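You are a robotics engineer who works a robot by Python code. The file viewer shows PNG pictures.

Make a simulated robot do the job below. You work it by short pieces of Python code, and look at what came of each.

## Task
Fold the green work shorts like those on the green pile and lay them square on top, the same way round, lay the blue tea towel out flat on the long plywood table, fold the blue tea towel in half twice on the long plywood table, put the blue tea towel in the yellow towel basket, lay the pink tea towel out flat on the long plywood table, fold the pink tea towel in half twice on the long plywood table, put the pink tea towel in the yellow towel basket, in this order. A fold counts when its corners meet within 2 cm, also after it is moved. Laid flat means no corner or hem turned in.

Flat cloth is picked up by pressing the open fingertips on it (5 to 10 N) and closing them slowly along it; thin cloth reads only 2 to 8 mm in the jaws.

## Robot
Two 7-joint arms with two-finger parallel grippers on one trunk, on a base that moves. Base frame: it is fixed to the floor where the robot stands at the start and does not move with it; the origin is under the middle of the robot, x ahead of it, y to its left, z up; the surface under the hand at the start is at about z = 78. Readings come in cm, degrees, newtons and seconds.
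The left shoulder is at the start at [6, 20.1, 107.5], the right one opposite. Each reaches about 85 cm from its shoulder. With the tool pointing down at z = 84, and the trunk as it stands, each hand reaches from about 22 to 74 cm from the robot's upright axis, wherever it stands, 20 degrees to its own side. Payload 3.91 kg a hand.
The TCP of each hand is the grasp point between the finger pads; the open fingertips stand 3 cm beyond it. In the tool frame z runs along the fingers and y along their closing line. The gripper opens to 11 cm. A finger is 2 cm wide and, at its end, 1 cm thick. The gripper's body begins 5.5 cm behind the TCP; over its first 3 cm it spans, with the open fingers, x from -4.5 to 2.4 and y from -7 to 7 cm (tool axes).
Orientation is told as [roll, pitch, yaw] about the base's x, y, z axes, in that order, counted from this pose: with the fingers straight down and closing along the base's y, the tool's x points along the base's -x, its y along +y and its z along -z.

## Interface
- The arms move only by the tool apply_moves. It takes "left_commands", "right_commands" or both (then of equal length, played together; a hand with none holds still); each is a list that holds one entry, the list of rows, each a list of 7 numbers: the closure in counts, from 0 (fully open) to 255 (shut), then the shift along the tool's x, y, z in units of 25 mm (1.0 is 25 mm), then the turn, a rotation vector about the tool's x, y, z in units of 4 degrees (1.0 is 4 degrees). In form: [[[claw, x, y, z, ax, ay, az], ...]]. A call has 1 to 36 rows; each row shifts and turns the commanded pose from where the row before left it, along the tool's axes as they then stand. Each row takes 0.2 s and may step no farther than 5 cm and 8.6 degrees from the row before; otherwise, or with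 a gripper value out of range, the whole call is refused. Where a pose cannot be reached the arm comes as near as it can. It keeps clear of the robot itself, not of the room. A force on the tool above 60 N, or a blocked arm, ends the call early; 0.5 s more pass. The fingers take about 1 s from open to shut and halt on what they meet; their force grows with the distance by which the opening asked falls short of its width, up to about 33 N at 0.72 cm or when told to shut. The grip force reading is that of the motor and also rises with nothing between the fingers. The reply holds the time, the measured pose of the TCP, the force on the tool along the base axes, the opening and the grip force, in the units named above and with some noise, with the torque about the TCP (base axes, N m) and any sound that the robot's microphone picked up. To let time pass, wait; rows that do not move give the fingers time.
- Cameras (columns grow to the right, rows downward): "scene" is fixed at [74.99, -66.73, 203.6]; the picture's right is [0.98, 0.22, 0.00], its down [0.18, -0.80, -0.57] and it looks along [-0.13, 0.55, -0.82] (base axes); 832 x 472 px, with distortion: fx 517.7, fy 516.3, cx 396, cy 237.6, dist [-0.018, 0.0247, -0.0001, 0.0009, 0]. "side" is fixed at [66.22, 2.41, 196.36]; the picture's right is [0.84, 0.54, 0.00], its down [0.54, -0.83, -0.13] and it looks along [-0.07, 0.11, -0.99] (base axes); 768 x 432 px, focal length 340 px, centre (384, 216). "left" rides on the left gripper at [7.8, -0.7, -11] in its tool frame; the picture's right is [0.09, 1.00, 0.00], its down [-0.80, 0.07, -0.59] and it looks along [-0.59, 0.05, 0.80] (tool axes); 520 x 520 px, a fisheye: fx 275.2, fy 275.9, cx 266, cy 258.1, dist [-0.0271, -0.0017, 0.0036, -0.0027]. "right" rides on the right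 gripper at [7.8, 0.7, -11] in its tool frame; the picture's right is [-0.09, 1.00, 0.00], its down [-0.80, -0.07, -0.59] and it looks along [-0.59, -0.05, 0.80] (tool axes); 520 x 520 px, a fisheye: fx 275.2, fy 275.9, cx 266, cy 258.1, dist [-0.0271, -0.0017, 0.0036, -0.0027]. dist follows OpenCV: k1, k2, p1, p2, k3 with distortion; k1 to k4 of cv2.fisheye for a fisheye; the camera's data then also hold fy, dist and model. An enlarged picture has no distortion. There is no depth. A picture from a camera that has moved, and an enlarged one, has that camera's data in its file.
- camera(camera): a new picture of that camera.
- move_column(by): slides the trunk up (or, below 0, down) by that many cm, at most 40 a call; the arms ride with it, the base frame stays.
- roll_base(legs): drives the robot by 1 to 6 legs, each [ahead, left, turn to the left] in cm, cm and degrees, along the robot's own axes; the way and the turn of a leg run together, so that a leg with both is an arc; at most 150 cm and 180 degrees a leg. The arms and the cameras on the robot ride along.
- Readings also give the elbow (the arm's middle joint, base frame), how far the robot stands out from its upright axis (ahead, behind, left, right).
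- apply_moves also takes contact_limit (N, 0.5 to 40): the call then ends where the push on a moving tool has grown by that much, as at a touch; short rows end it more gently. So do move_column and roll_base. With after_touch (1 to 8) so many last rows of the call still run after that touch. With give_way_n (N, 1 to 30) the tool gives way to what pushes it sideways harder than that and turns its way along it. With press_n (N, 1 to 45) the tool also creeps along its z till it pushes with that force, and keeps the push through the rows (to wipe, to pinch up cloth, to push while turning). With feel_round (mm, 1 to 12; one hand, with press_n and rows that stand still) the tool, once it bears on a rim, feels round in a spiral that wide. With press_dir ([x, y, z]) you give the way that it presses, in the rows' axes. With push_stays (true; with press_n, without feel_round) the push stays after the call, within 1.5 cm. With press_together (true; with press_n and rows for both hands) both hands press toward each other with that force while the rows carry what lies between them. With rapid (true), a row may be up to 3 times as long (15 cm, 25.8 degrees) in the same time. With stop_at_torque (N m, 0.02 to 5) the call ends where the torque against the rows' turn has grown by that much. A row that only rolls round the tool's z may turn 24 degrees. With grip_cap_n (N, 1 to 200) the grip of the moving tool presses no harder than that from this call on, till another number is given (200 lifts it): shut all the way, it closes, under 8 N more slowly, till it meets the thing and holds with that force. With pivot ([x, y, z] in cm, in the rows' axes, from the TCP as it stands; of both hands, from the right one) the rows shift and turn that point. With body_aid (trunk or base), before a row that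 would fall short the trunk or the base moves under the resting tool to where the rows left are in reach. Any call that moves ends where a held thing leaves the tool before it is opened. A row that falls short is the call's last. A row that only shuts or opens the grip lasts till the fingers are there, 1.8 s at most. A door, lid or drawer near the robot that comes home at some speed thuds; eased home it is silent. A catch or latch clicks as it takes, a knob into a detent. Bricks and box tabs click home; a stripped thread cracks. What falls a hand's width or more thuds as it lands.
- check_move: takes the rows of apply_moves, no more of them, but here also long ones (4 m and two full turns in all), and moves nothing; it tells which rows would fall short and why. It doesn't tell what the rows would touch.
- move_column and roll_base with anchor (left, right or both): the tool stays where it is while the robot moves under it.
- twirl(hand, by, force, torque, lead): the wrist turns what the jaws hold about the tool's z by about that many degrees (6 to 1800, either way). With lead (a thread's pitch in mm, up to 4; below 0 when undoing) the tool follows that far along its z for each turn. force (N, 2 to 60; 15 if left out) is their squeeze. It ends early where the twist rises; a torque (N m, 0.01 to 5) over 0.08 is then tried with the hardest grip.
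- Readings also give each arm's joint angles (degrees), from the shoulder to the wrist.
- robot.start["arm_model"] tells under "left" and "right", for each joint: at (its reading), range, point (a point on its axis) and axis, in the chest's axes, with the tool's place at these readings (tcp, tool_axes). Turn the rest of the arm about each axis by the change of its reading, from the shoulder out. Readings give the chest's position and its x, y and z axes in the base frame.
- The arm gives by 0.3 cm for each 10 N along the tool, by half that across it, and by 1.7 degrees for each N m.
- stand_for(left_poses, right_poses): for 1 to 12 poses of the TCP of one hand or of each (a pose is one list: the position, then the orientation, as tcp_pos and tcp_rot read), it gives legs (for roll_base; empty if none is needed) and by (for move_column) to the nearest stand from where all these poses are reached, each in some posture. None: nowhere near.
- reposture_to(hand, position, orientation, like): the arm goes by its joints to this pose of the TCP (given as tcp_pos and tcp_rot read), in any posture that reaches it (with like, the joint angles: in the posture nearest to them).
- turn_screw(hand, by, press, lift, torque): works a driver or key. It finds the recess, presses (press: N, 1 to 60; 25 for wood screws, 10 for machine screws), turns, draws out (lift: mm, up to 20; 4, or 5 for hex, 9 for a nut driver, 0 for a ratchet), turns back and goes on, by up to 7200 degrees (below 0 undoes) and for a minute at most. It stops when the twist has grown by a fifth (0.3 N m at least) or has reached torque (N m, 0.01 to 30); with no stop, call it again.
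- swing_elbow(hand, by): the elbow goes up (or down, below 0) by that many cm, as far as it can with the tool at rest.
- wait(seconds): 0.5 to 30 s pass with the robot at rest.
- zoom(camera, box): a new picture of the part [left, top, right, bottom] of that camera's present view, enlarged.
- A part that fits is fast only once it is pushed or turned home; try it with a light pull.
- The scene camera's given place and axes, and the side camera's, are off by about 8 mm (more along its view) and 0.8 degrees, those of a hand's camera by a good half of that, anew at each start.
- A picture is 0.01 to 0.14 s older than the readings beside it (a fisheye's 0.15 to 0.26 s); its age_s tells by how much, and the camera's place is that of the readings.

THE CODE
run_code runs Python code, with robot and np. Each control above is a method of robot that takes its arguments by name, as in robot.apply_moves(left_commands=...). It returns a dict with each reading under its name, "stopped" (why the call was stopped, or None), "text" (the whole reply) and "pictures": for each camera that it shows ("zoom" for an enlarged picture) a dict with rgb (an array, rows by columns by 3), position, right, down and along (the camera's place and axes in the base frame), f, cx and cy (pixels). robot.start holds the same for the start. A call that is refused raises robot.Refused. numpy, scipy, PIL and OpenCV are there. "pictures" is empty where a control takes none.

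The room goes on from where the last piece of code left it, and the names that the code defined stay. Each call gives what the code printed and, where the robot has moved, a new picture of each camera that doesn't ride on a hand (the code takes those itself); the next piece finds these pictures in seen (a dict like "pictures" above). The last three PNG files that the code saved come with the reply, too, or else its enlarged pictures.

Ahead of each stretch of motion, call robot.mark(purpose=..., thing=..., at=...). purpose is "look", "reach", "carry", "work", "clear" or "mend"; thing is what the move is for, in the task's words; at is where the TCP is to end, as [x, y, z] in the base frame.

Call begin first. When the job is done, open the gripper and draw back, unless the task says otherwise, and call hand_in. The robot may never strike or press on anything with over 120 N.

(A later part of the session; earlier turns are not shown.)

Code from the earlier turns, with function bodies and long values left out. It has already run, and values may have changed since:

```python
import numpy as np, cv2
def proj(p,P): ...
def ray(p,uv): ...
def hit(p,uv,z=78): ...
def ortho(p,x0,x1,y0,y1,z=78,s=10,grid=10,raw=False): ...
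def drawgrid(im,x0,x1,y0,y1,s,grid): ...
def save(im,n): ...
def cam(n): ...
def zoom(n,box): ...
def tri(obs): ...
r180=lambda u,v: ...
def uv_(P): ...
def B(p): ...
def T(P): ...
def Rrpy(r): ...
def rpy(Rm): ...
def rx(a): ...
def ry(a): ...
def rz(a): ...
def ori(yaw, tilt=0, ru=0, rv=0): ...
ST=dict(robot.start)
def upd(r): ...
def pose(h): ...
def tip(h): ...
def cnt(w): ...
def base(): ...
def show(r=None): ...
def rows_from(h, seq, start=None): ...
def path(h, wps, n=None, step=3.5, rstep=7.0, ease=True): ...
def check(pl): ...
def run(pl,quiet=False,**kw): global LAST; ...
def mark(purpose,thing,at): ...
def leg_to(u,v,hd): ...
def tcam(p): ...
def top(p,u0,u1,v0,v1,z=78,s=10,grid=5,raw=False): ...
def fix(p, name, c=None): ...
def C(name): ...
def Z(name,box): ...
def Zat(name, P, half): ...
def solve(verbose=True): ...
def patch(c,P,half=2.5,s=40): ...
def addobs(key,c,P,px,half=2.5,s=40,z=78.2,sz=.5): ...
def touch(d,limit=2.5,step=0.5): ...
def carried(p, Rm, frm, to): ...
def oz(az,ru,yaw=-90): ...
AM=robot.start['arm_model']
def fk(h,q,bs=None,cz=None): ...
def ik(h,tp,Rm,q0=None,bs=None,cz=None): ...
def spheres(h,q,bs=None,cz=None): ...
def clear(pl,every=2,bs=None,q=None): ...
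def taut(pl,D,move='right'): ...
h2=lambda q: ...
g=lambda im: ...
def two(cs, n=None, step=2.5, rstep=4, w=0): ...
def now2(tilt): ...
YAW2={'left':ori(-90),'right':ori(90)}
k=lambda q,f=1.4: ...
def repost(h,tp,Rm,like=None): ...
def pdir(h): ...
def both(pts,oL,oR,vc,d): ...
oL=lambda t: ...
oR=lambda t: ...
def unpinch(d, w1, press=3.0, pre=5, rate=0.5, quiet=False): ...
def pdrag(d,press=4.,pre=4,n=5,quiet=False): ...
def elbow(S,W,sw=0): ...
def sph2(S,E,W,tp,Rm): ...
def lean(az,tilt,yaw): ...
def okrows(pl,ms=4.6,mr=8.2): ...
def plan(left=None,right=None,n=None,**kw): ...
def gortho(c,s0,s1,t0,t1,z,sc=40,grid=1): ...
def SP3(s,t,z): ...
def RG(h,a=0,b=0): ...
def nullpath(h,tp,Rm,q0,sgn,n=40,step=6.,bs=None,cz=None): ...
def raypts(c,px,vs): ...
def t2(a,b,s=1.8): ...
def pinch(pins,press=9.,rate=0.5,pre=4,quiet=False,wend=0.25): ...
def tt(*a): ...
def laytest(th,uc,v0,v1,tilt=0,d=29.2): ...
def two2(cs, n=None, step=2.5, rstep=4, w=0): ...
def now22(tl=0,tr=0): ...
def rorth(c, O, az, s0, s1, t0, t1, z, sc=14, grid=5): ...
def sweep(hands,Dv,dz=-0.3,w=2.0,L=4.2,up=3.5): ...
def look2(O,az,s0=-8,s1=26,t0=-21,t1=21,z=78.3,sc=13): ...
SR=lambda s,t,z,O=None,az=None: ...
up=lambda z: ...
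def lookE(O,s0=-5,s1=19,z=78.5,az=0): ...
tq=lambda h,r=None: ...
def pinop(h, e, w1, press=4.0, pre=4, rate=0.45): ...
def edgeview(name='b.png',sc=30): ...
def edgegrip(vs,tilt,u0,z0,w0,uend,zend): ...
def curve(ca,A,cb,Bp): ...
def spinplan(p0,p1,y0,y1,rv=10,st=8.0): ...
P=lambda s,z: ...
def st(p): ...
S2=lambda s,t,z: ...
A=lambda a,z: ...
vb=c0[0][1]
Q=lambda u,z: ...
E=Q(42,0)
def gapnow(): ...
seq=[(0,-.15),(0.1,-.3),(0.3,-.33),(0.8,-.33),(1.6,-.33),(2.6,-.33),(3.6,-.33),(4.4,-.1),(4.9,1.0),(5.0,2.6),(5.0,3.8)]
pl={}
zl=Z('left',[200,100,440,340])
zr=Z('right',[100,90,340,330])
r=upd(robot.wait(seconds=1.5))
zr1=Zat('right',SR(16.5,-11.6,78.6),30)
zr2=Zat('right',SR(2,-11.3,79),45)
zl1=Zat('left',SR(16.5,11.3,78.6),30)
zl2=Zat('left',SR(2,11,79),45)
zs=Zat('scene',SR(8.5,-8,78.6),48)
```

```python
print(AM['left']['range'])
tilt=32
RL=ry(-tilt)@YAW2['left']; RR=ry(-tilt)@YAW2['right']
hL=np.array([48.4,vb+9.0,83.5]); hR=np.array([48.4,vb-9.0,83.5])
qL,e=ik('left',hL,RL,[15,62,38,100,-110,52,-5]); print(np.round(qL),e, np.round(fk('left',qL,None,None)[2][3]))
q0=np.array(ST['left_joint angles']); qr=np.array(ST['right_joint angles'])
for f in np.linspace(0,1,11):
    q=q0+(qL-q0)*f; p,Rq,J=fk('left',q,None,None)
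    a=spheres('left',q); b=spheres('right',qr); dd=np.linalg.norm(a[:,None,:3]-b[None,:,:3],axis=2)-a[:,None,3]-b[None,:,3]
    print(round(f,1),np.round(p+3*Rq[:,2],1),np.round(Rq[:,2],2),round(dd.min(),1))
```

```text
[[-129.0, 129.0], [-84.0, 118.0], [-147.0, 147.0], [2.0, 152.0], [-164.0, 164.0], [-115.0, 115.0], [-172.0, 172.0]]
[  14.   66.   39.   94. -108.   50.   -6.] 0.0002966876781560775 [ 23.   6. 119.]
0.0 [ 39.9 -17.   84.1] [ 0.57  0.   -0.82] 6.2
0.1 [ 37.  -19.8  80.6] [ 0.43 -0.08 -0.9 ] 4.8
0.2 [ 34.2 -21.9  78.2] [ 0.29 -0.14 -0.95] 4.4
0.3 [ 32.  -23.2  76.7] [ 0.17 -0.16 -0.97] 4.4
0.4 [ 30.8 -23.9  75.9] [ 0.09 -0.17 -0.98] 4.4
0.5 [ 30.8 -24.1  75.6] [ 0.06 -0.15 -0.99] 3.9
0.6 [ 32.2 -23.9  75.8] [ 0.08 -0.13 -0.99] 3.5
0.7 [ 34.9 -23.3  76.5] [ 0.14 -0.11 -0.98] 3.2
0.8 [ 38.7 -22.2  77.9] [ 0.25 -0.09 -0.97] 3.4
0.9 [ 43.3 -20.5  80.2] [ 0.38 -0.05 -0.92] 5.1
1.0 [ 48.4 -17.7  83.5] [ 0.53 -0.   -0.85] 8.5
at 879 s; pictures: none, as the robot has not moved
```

```python
def simj(h,q0,q1,qo):
    o='right' if h=='left' else 'left'; b=spheres(o,qo); zs=[];gs=[];ps=[]
    for f in np.linspace(0,1,21):
        q=q0+(q1-q0)*f; p,Rq,J=fk(h,q,None,None); a=spheres(h,q)
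        dd=np.linalg.norm(a[:,None,:3]-b[None,:,:3],axis=2)-a[:,None,3]-b[None,:,3]
        ps.append(p+3*Rq[:,2]); gs.append(dd.min())
    ps=np.array(ps); ln=ps[0]+(ps[-1]-ps[0])*np.linspace(0,1,21)[:,None]
    return round(ps[:,2].min(),1),round(min(gs),1),round(np.linalg.norm(ps-ln,axis=1).max(),1)
for tilt in (5,15,25):
  for z in (86,90):
    for g0 in ([-20,50,-5,100,-25,35,-60],[-8,50,8,100,-45,40,-45],[5,55,25,100,-70,45,-25]):
        q1,e=ik('left',[49,vb+9,z],ry(-tilt)@YAW2['left'],g0)
        print(tilt,z,np.round(q1),np.round(fk('left',q1,None,None)[2][3]),simj('left',q0,q1,qr))
```

```text
5 86 [-15.  63.  -4.  65. -21.  54. -65.] [ 22.  -7. 126.] (np.float64(81.9), np.float64(3.4), np.float64(6.4))
5 86 [ -6.  63.  12.  65. -38.  58. -57.] [ 23.  -3. 124.] (np.float64(80.8), np.float64(1.6), np.float64(9.4))
5 86 [  3.  67.  33.  65. -57.  66. -49.] [ 24.   1. 120.] (np.float64(79.1), np.float64(-0.8), np.float64(13.8))
5 90 [-16.  59.  -4.  64. -21.  59. -66.] [ 21.  -7. 127.] (np.float64(82.8), np.float64(3.2), np.float64(6.9))
5 90 [ -7.  60.  13.  64. -37.  62. -58.] [ 22.  -3. 126.] (np.float64(81.8), np.float64(1.2), np.float64(9.9))
5 90 [  3.  63.  34.  64. -55.  70. -50.] [ 24.   1. 122.] (np.float64(80.2), np.float64(-1.7), np.float64(14.3))
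15 86 [-18.  58.  -8.  77. -26.  38. -59.] [ 21.  -8. 128.] (np.float64(82.7), np.float64(3.9), np.float64(5.2))
15 86 [ -9.  58.   8.  77. -45.  43. -47.] [ 22.  -3. 127.] (np.float64(81.4), np.float64(2.3), np.float64(8.1))
15 86 [  3.  62.  29.  77. -65.  53. -38.] [ 23.   2. 123.] (np.float64(79.3), np.float64(0.2), np.float64(12.6))
15 90 [-19.  54.  -7.  76. -25.  43. -60.] [ 19.  -7. 130.] (np.float64(83.4), np.float64(3.7), np.float64(5.7))
15 90 [ -9.  54.  10.  76. -43.  48. -49.] [ 21.  -3. 128.] (np.float64(82.3), np.float64(1.9), np.float64(8.7))
15 90 [  3.  58.  31.  76. -62.  57. -41.] [ 22.   2. 125.] (np.float64(80.4), np.float64(-0.7), np.float64(13.2))
25 86 [-26.  57. -18.  87. -29.  21. -51.] [ 19. -11. 130.] (np.float64(83.5), np.float64(4.7), np.float64(3.4))
25 86 [-15.  55.  -2.  87. -55.  28. -33.] [ 20.  -6. 129.] (np.float64(82.2), np.float64(3.4), np.float64(6.3))
25 86 [  1.  58.  23.  87. -78.  41. -23.] [ 22.   1. 125.] (np.float64(79.6), np.float64(1.5), np.float64(11.6))
25 90 [-26.  52. -16.  87. -30.  27. -51.] [ 17.  -9. 132.] (np.float64(84.0), np.float64(4.4), np.float64(4.2))
25 90 [-14.  51.   2.  87. -53.  33. -37.] [ 19.  -4. 131.] (np.float64(83.0), np.float64(2.9), np.float64(7.3))
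25 90 [  1.  54.  26.  87. -73.  45. -27.] [ 21.   2. 127.] (np.float64(80.7), np.float64(0.7), np.float64(12.2))
at 879 s; pictures: none, as the robot has not moved
```

```python
qrh,e=ik('right',[48.6,vb-9,82],ry(-30)@YAW2['right'],qr)
for dv in (9,12):
  for z in (87,90):
    q1,e=ik('left',[49,vb+dv,z],ry(-25)@YAW2['left'],[-14,51,2,87,-53,33,-37])
    print(dv,z,np.round(q1),np.round(fk('left',q1,None,None)[2][3]),simj('left',q0,q1,qr),simj('left',q0,q1,qrh))
```

```text
9 87 [-15.  54.  -0.  87. -55.  29. -34.] [ 20.  -5. 129.] (np.float64(82.4), np.float64(3.2), np.float64(6.7)) (np.float64(82.4), np.float64(4.6), np.float64(6.7))
9 90 [-14.  51.   2.  87. -53.  33. -37.] [ 19.  -4. 131.] (np.float64(83.0), np.float64(2.8), np.float64(7.3)) (np.float64(83.0), np.float64(4.6), np.float64(7.3))
12 87 [-11.  52.  -0.  89. -55.  28. -36.] [ 20.  -3. 130.] (np.float64(82.4), np.float64(4.2), np.float64(6.7)) (np.float64(82.4), np.float64(6.1), np.float64(6.7))
12 90 [-11.  49.   2.  88. -53.  32. -40.] [ 18.  -2. 131.] (np.float64(83.0), np.float64(3.9), np.float64(7.3)) (np.float64(83.0), np.float64(6.1), np.float64(7.3))
at 879 s; pictures: none, as the robot has not moved
```

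```python
mark('reach','pink tea towel',[47,vb-9,84])
pl=plan(left=[(np.array([43,vb+10.5,87.]),ry(-36)@YAW2['left'],0)],right=[(np.array([44.5,vb-9,84.]),None,1.0),(np.array([48.8,vb-9,82.]),ry(-32)@YAW2['right'],0)],step=1.6)
print(check(pl)['text'][:200]); _=clear(pl)
r=run(pl)
q0=np.array(ST['left_joint angles']); qr=np.array(ST['right_joint angles'])
tL=np.array([49.5,vb+10,86.]); RL=ry(-26)@YAW2['left']
q1,e=ik('left',tL,RL,[-12,53,2,88,-58,29,-33]); print(np.round(q1),np.round(fk('left',q1,None,None)[2][3]),simj('left',q0,q1,qr))
```

```text
8 rows: every row is in reach
every row is in reach
row, arm-arm gap, ik err [(0, 6.2, 0.0), (2, 6.8, 0.0), (4, 7.9, 0.0), (6, 9.2, 0.0), (7, 9.3, 0.0)]
{'left': array([-43.,  55., -37., 110.,  17.,  -6., -86.]), 'right': array([  17.,   66.,   39.,   94., -111.,   49.,   -7.])}
left tip [ 42.99 -16.19  86.99] zdir [ 0.59  0.   -0.81] w 0.0 gf 22.8 F [ 0.2  0.1 -0.2] q [-43.9, 53.2, -37.5, 112.1, 16.2, -7.0, -86.1] elb [ 13. -16. 133.]
right tip [ 48.82 -35.7   81.94] zdir [ 0.53  0.   -0.85] w 0.0 gf 25.3 F [ 0.   0.1 -1. ] q [16.6, 65.2, 39.1, 95.2, -110.4, 49.1, -6.0] elb [ 23. -59. 118.]
base [-12.3 -25.5   0.1] chest z 107.7 t 881.0
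[-12.  54.   1.  87. -59.  28. -32.] [ 20.  -4. 128.] (np.float64(83.7), np.float64(5.1), np.float64(5.9))
at 881 s; pictures: scene, side
```

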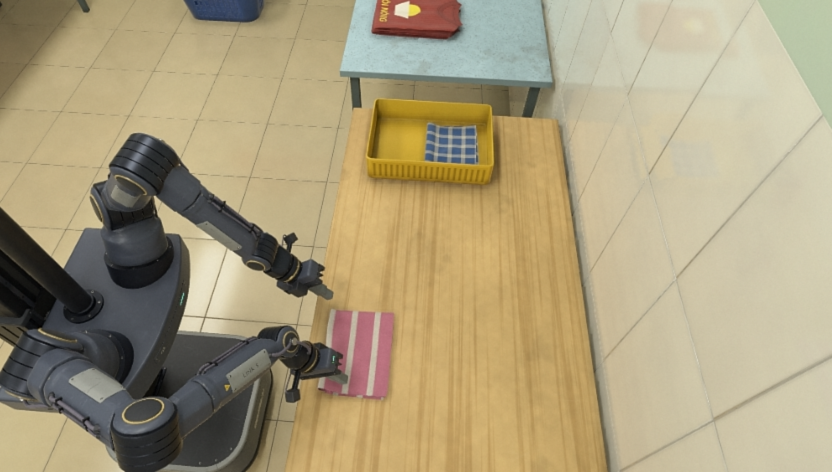

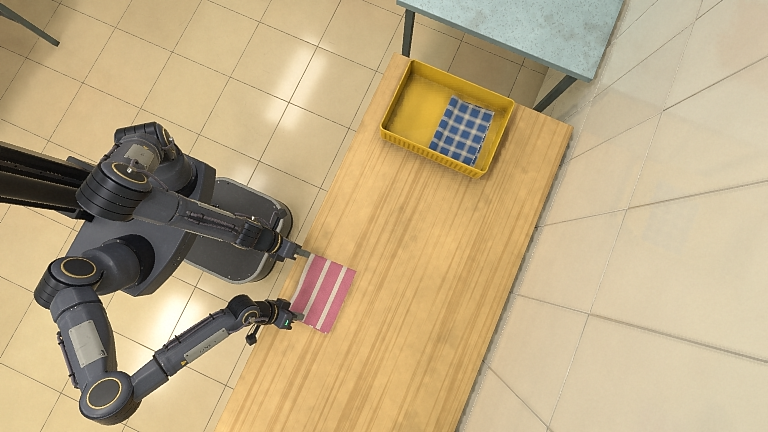

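```python
mark('reach','pink tea towel',[47,vb+9,84])
r=repost('left',tL,RL,like=q1)
if T(ST['left_elbow'])[1]>-9:
    r=upd(robot.swing_elbow(hand='left',by=-9)); show(r)
print(gapnow())
```

```text
left tip [ 49.55 -16.72  86.06] zdir [ 0.44 -0.   -0.9 ] w 0.0 gf 23.4 F [ 0.   0.2 -0.5] q [-12.9, 52.6, -0.6, 89.4, -58.9, 27.0, -30.9] elb [ 20.  -4. 129.]
right tip [ 48.8  -35.69  81.94] zdir [ 0.53  0.   -0.85] w 0.0 gf 25.9 F [ 0.1 -0.2 -1.1] q [16.6, 65.1, 39.1, 95.4, -110.4, 49.2, -5.8] elb [ 23. -59. 118.]
base [-12.3 -25.5   0.1] chest z 107.66 t 883.2
left tip [ 49.46 -16.75  86.  ] zdir [ 0.44 -0.   -0.9 ] w 0.0 gf 23.6 F [-0.1  0.6 -0.6] q [13.8, 61.1, 40.9, 89.5, -91.8, 52.1, -20.5] elb [ 23.   6. 121.]
right tip [ 48.81 -35.68  81.97] zdir [ 0.53  0.   -0.85] w 0.0 gf 26.0 F [-0.1 -0.2 -1.1] q [16.6, 65.2, 39.1, 95.4, -110.5, 49.1, -5.8] elb [ 23. -59. 118.]
base [-12.3 -25.5   0.1] chest z 107.72 t 884.8
(7.8, array([ 43.5, -19.1,  97. ,   3. ]), array([ 41.8, -32.1,  92.4,   3. ]))
at 885 s; pictures: scene, side
```

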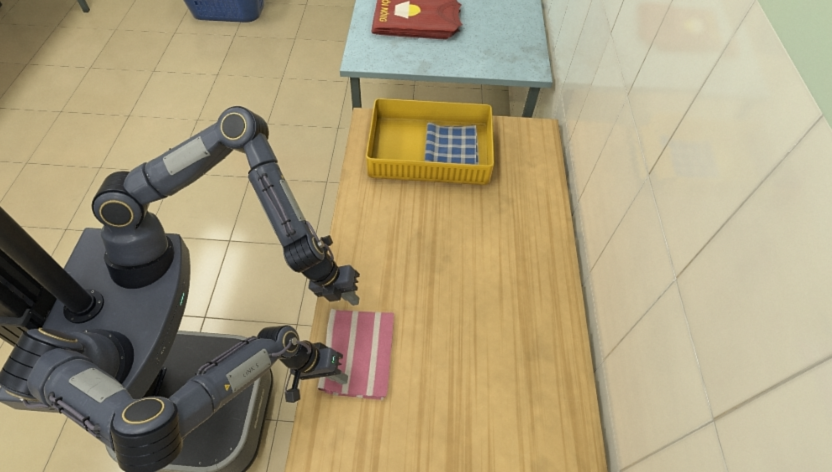

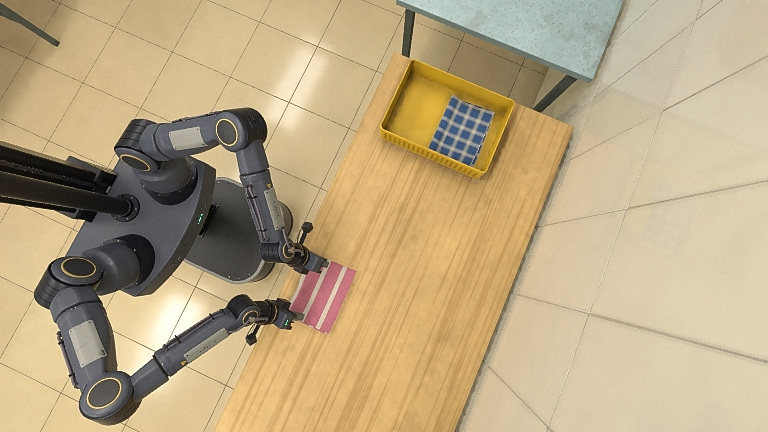

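```python
R32={h:ry(-32)@YAW2[h] for h in('left','right')}
pl=plan(left=[(np.array([49.1,vb+8.9,79.5]),R32['left'],0)],right=[(np.array([49.1,vb-8.9,79.5]),R32['right'],0)],step=1.2)
r=run(pl)
r=touch({'left':np.array([49.1,vb+8.9,78.5]),'right':np.array([49.1,vb-8.9,78.5])},limit=2.5,step=0.2)
r=upd(robot.wait(seconds=0.5)); show(r)
cl,cr=lookE(E,-4,20,78.5,0)
```

```text
left tip [ 49.09 -17.8   79.51] zdir [ 0.53  0.   -0.85] w 0.0 gf 23.6 F [ 0.5  0.3 -0.8] q [12.8, 67.9, 34.4, 92.9, -112.0, 47.0, -1.7] elb [ 25.   5. 117.]
right tip [ 49.07 -35.59  79.5 ] zdir [ 0.53  0.   -0.85] w 0.0 gf 25.7 F [-0.2 -0.1 -0.9] q [16.5, 68.2, 37.3, 93.8, -113.7, 48.0, -3.9] elb [ 24. -59. 116.]
base [-12.3 -25.5   0.1] chest z 107.67 t 886.7
STOPPED: stopped in row 6 (left hand): the force on the tool changed by as much as was asked; the commanded pose now lies on the row's line, as far along as the tool got
left tip [ 49.08 -17.79  78.89] zdir [ 0.53  0.   -0.85] w 0.0 gf 23.7 F [0.3 1.2 1.2] q [12.7, 68.6, 33.9, 92.6, -112.9, 46.7, -1.1] elb [ 25.   5. 117.]
right tip [ 49.09 -35.62  79.01] zdir [ 0.53  0.   -0.85] w 0.0 gf 25.9 F [ 0.2 -0.1  1.1] q [16.5, 68.8, 36.8, 93.5, -114.4, 47.7, -3.4] elb [ 24. -59. 116.]
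base [-12.3 -25.5   0.1] chest z 107.67 t 888.5
left tip [ 49.08 -17.79  78.89] zdir [ 0.53  0.   -0.85] w 0.0 gf 23.2 F [0.3 1.  1.2] q [12.7, 68.6, 33.9, 92.6, -112.9, 46.7, -1.0] elb [ 25.   5. 117.]
right tip [ 49.09 -35.62  79.01] zdir [ 0.53  0.   -0.85] w 0.0 gf 25.3 F [ 0.3 -0.2  1. ] q [16.5, 68.8, 36.8, 93.5, -114.4, 47.7, -3.4] elb [ 24. -59. 116.]
base [-12.3 -25.5   0.1] chest z 107.68 t 889.0
at 889 s; pictures: scene, side, a.png, b.png
```

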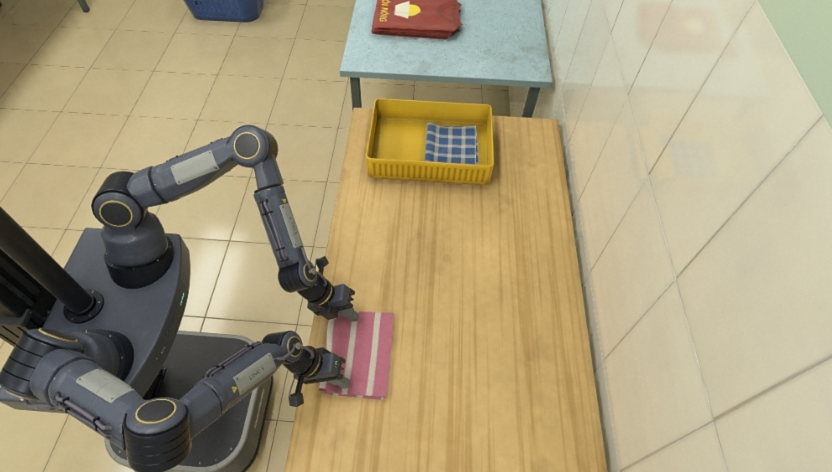

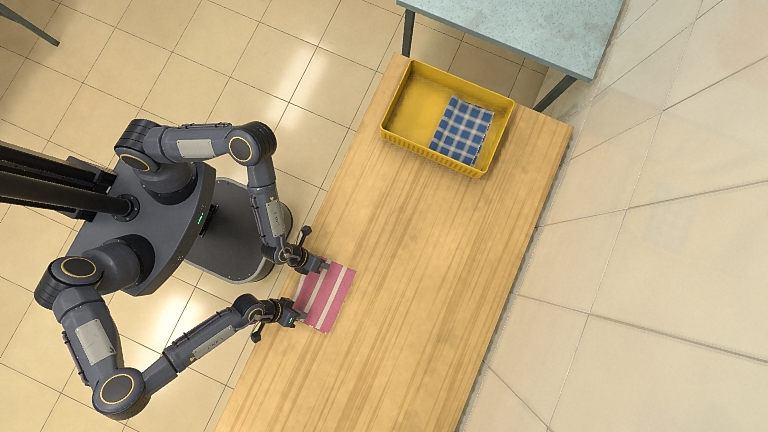

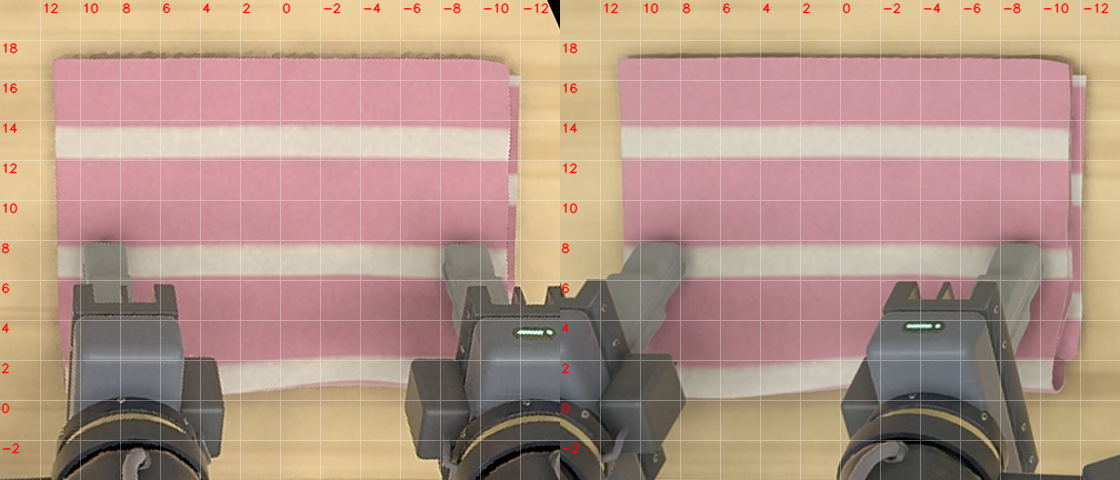

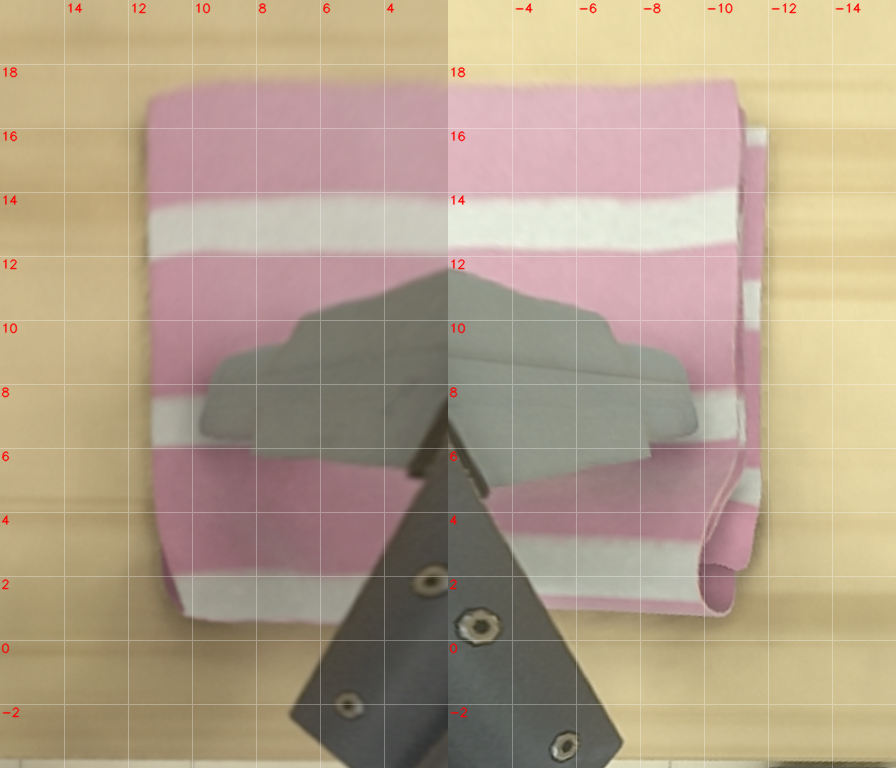

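```python
mark('carry','pink tea towel',[39,vb+9,81.5])
pl=plan(**{h:[(tip(h)+np.array([-0.4,0,-0.04]),None,0),(tip(h)+np.array([-8.4,0,-0.04]),None,0)] for h in('left','right')},step=0.8)
print(check(pl)['text'][:200])
r=run(pl,contact_limit=10)
E=Q(42-8.4,0)
cl,cr=lookE(E,-4,20,78.5,0)
zl=Z('left',[150,100,440,390]); zr=Z('right',[100,90,390,380])
save(np.hstack([g(zl['rgb']),g(zr['rgb'])]),'c.png')
```

```text
13 rows: every row is in reach
every row is in reach
left tip [ 40.7  -17.75  78.86] zdir [ 0.53  0.   -0.85] w 0.0 gf 23.4 F [1.2 0.4 1.8] q [14.7, 65.4, 34.4, 110.4, -123.3, 53.2, 15.5] elb [ 24.   6. 118.]
right tip [ 40.74 -35.66  79.  ] zdir [ 0.53  0.   -0.85] w 0.0 gf 26.1 F [ 0.3 -0.1  0.8] q [19.1, 65.5, 37.2, 111.3, -124.5, 54.0, 12.5] elb [ 23. -60. 117.]
base [-12.3 -25.5   0.1] chest z 107.7 t 892.9
at 893 s; pictures: scene, side, a.png, b.png, c.png
```

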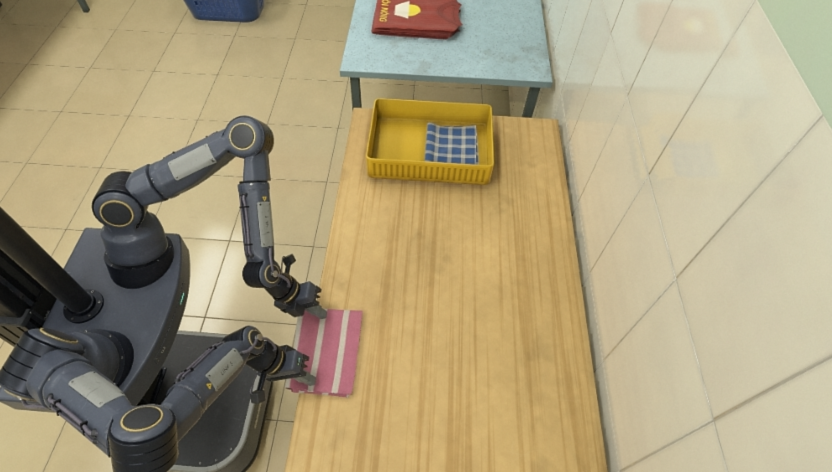

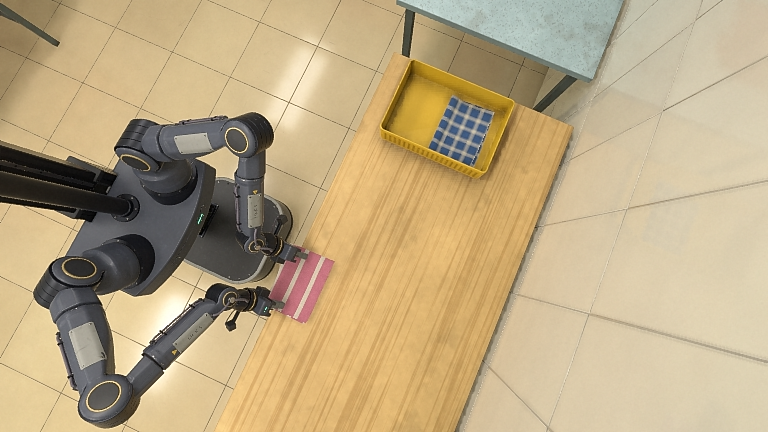

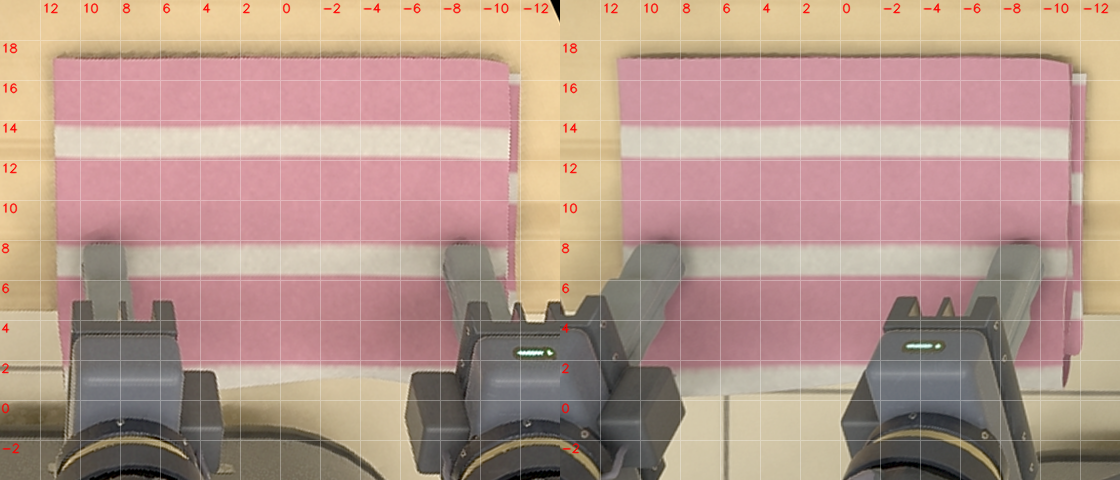

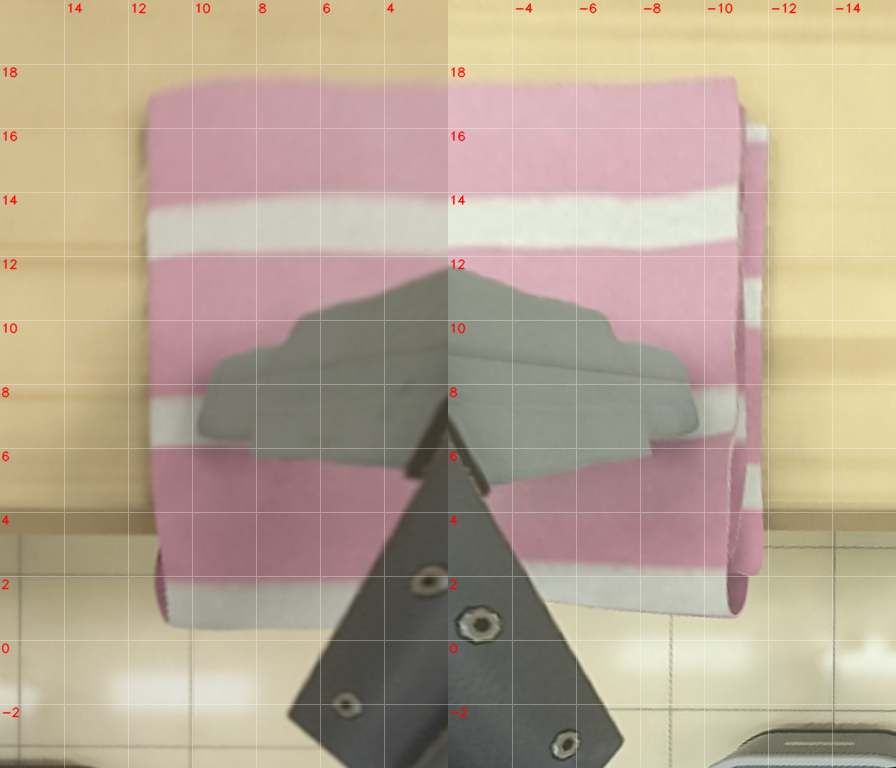

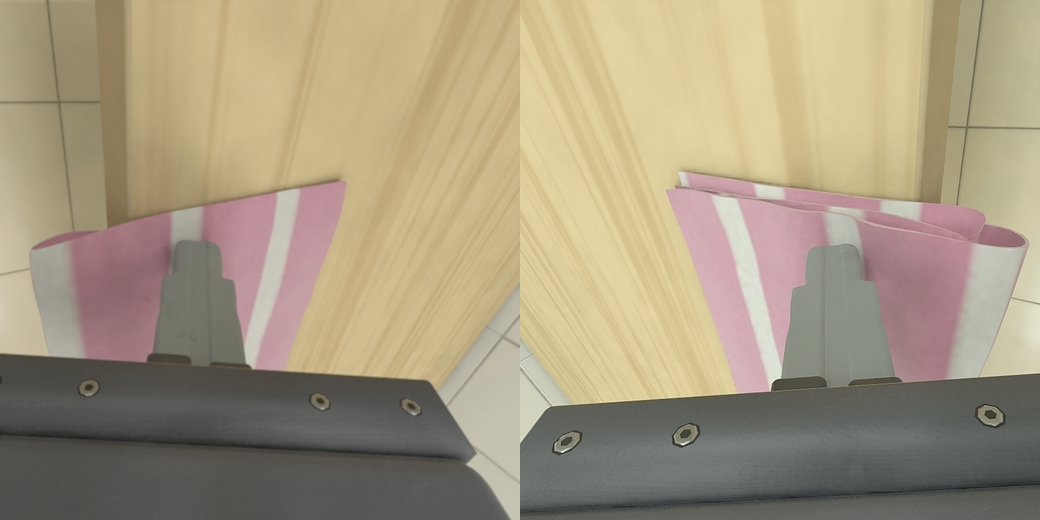

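```python
vs={'left':vb+8.95,'right':vb-8.9}
tilt=58; dv_=np.array([np.sin(np.radians(tilt)),0,-np.cos(np.radians(tilt))]); cv_=np.array([-dv_[2],0,dv_[0]])
def approach():
    w={}
    for h,v in vs.items():
        midp=np.array([36.55,v,74.75])+cv_*3.0
        w[h]=[(np.array([40.2,v,81.5]),ry(-33)@YAW2[h],0),(np.array([36,v,84.3]),ry(-44)@YAW2[h],3),(np.array([32.6,v,82.6]),ry(-55)@YAW2[h],6),(midp-dv_*5.6,ry(-58)@YAW2[h],6),(midp,ry(-58)@YAW2[h],6)]
    return plan(**w,step=1.1,rstep=3.5)
pl=approach(); print(len(pl['left']),check(pl)['text'][:700]); q=clear(pl,every=3)
print([np.round(fk(h,q[h],None,None)[2][3]) for h in q])
for i in range(len(pl['left'])):
    p,Rq,w=pl['left'][i]; dz_=Rq[:,2]; c_=np.array([-dz_[2],0,dz_[0]]); print(i,np.round(p[[0,2]],1),round(w,1),'low in',np.round((p-c_*w/2)[[0,2]],1),'low out',np.round((p-c_*(w/2+1))[[0,2]],1),'up',np.round((p+c_*w/2)[[0,2]],1))
```

```text
20 rows: every row is in reach
20 every row is in reach
row, arm-arm gap, ik err [(0, 5.9, 0.0), (3, 5.9, 0.0), (6, 5.9, 0.0), (9, 5.9, 0.0), (12, 5.8, 0.0), (15, 5.8, 0.0), (18, 5.8, 0.0), (19, 5.8, 0.0)]
{'left': array([   9.,   78.,   20.,  119., -164.,   80.,   50.]), 'right': array([   1.,   73.,    7.,  121., -164.,   76.,   63.])}
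[array([ 26.,   2., 113.]), array([ 26., -49., 117.])]
0 [40.7 79.3] 0.0 low in [40.7 79.3] low out [39.8 78.7] up [40.7 79.3]
1 [40.6 80.1] 0.0 low in [40.6 80.1] low out [39.7 79.6] up [40.6 80.1]
2 [40.3 81.2] 0.0 low in [40.3 81.2] low out [39.5 80.6] up [40.3 81.2]
3 [39.9 82. ] 0.4 low in [39.8 81.9] low out [38.9 81.3] up [40.1 82.1]
4 [39.2 82.8] 1.0 low in [38.8 82.5] low out [38.  81.9] up [39.6 83.1]
5 [38.2 83.5] 1.7 low in [37.5 83. ] low out [36.8 82.4] up [38.8 84.1]
6 [37.1 84.1] 2.3 low in [36.2 83.3] low out [35.5 82.6] up [38.  84.8]
7 [36.1 84.3] 2.9 low in [35.  83.3] low out [34.3 82.6] up [37.1 85.3]
8 [35.  84.1] 3.8 low in [33.7 82.8] low out [33. 82.] up [36.3 85.5]
9 [33.7 83.7] 4.6 low in [32.2 81.9] low out [31.6 81.1] up [35.2 85.4]
10 [32.8 83. ] 5.5 low in [31.1 80.8] low out [30.5 80. ] up [34.4 85.2]
11 [32.6 82.3] 6.0 low in [30.9 79.8] low out [30.4 79. ] up [34.3 84.8]
12 [33.  81.2] 6.0 low in [31.3 78.7] low out [30.8 77.8] up [34.6 83.7]
13 [33.4 80.2] 6.0 low in [31.8 77.6] low out [31.3 76.8] up [35.  82.7]
14 [34.  79.4] 6.0 low in [32.4 76.9] low out [31.9 76.1] up [35.6 82. ]
15 [34.8 78.8] 6.0 low in [33.2 76.2] low out [32.7 75.4] up [36.4 81.3]
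16 [35.7 78.2] 6.0 low in [34.1 75.6] low out [33.6 74.8] up [37.3 80.7]
17 [36.8 77.7] 6.0 low in [35.2 75.1] low out [34.7 74.3] up [38.4 80.2]
18 [37.7 77.4] 6.0 low in [36.1 74.9] low out [35.6 74. ] up [39.3 79.9]
19 [38.1 77.3] 6.0 low in [36.6 74.8] low out [36.  73.9] up [39.7 79.8]
at 893 s; pictures: scene, side
```

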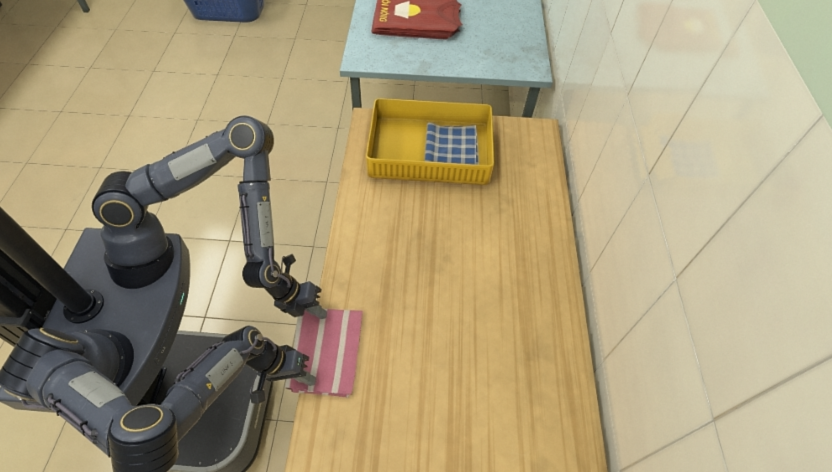

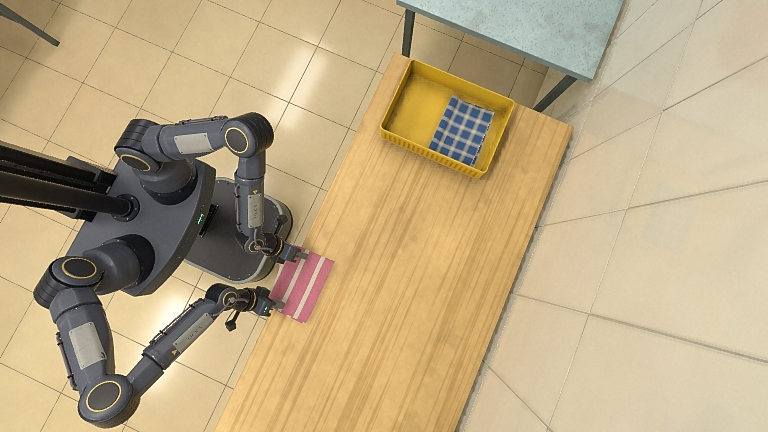

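```python
mark('reach','pink tea towel',[35.6,vs['left'],78.9])
r=run({h:pl[h][:14] for h in pl}); print(gapnow())
cl=C('left');cr=C('right')
save(np.hstack([g(cl['rgb']),g(cr['rgb'])]),'b.png')
z1=Zat('scene',np.array([35,vb,79]),70); save(g(z1['rgb']),'a.png')
```

```text
left tip [ 33.34 -17.81  80.1 ] zdir [ 0.85 -0.   -0.53] w 5.98 gf 0.1 F [ 0.9  0.6 -0.5] q [11.1, 77.8, 24.0, 130.7, -163.6, 91.6, 49.1] elb [ 26.   3. 112.]
right tip [ 33.44 -35.56  80.14] zdir [ 0.85 -0.   -0.53] w 6.01 gf 0.1 F [-0.5 -1.  -1.5] q [9.3, 74.8, 19.8, 131.7, -163.8, 89.1, 53.0] elb [ 26. -54. 114.]
base [-12.3 -25.5   0.1] chest z 107.64 t 896.4
(5.7, array([ 22.6, -20.3,  86.6,   3. ]), array([ 22.7, -32. ,  86.6,   3. ]))
at 896 s; pictures: scene, side, b.png, a.png
```

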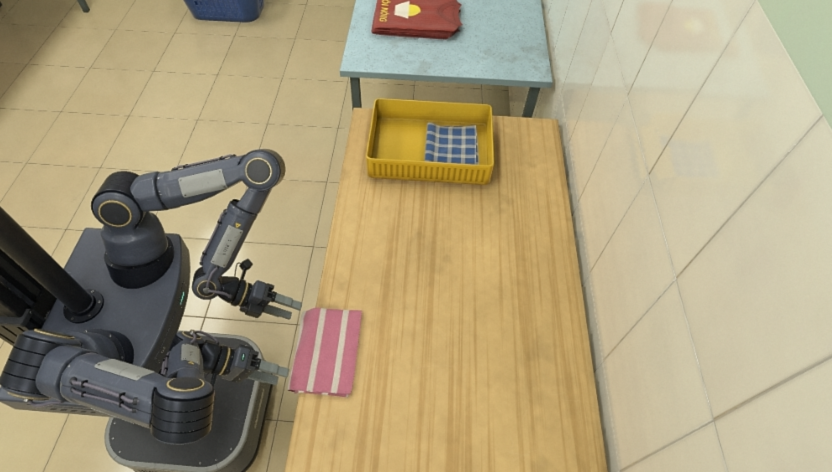

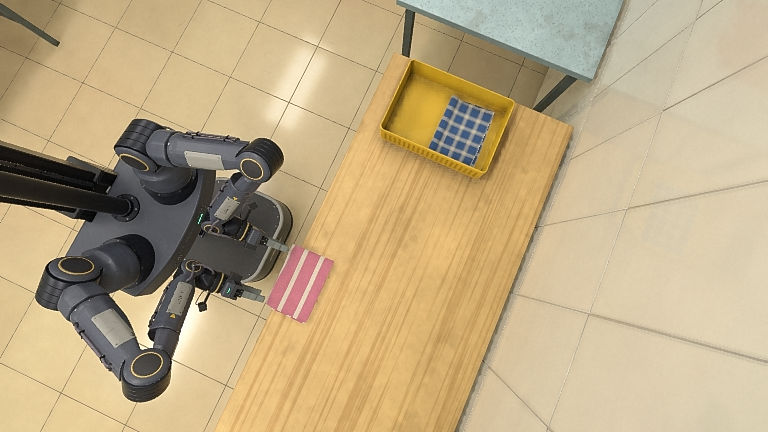

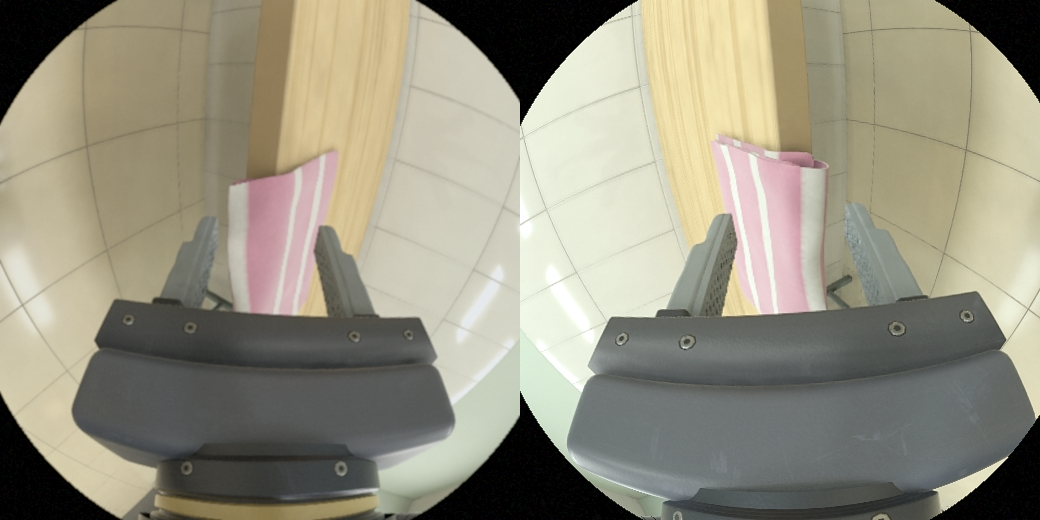

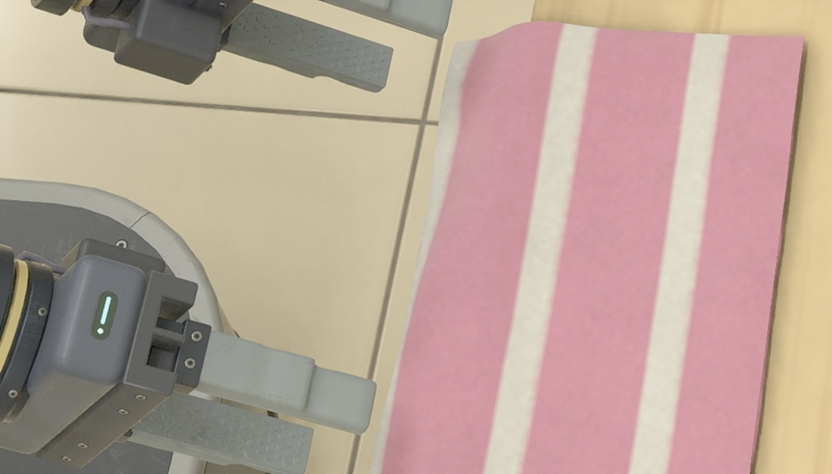

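```python
zl=Z('left',[170,130,350,310]); zr=Z('right',[180,110,360,290])
save(np.hstack([g(zl['rgb']),g(zr['rgb'])]),'b.png')
zs=Zat('scene',np.array([36,vb,78]),95); zd=Zat('side',np.array([36,vb,78]),80)
h=min(zs['rgb'].shape[0],zd['rgb'].shape[0])
save(np.hstack([g(zs['rgb'])[:h],g(zd['rgb'])[:h]]),'a.png')
save(np.hstack([rorth(zd,E,0,-4,20,-14,14,77,sc=20,grid=2),rorth(zs,E,0,-4,20,-14,14,77,sc=20,grid=2)]),'c.png')
print(tri([(cl,(230,185)),(z1,(455,42))]))
```

```text
(array([ 34.3988612 , -15.97140598,  76.49636037]), [0.1, 0.1])
at 896 s; pictures: b.png, a.png, c.png
```

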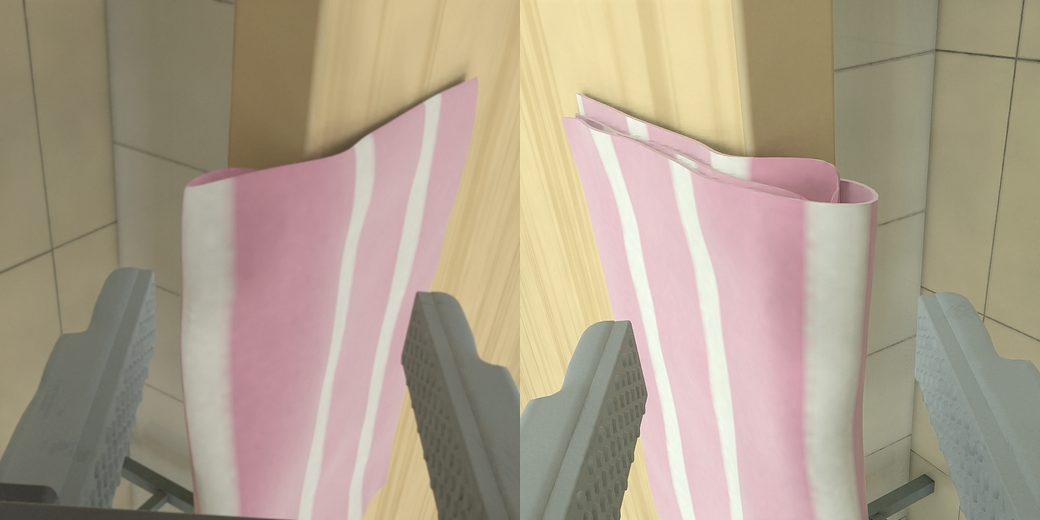

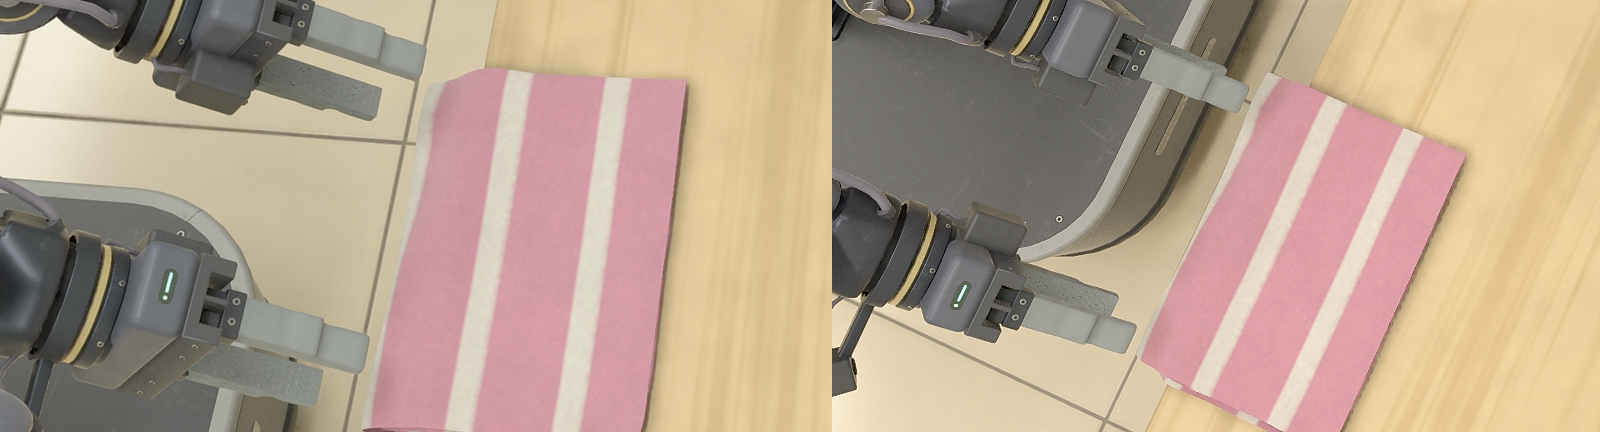

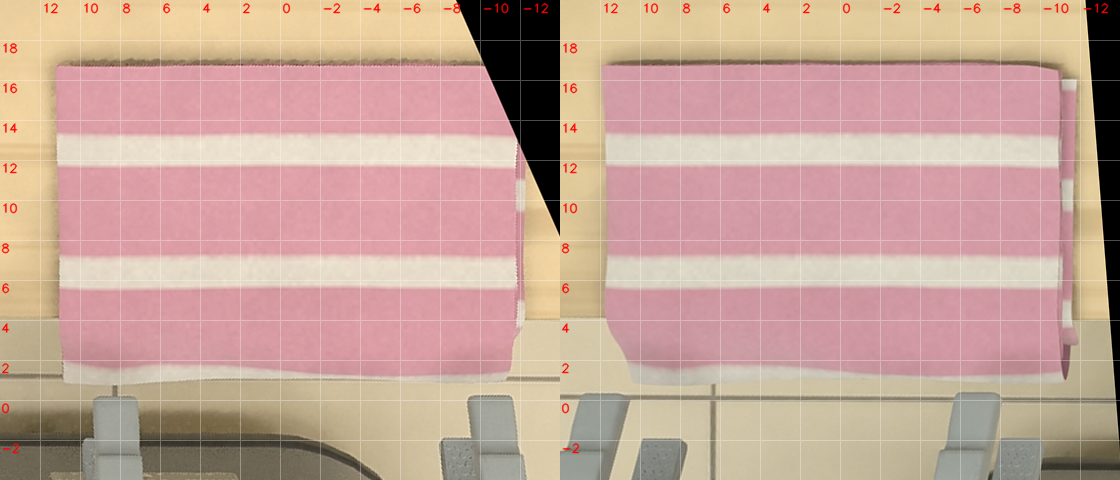

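```python
R58={h:ry(-58)@YAW2[h] for h in vs}
w0=6.8
lo=lambda u,z,v,w: np.array([u,v,z])+cv_*w/2
p1=plan(**{h:[(lo(32.2,76.3,v,w0),R58[h],w0),(lo(34.3,74.9,v,w0),R58[h],w0),(lo(36.8,74.1,v,w0),R58[h],w0)] for h,v in vs.items()},step=0.8)
print(check(p1)['text'][:400])
r=run(p1,contact_limit=6)
zl=Z('left',[130,110,390,370]); zr=Z('right',[140,100,400,360])
save(np.hstack([g(zl['rgb']),g(zr['rgb'])]),'b.png')
```

```text
10 rows: every row is in reach
every row is in reach
left tip [ 38.59 -17.68  77.  ] zdir [ 0.85  0.   -0.53] w 6.79 gf 0.0 F [ 0.7  0.7 -0.2] q [8.5, 77.5, 18.3, 119.6, -164.4, 80.2, 51.8] elb [ 27.   1. 113.]
right tip [ 38.56 -35.63  76.97] zdir [ 0.85 -0.   -0.53] w 6.79 gf 0.1 F [-0.3 -0.4 -1.6] q [1.2, 74.3, 8.9, 120.6, -163.9, 76.5, 61.8] elb [ 26. -50. 116.]
base [-12.3 -25.5   0.1] chest z 107.7 t 899.5
at 899 s; pictures: scene, side, b.png
```

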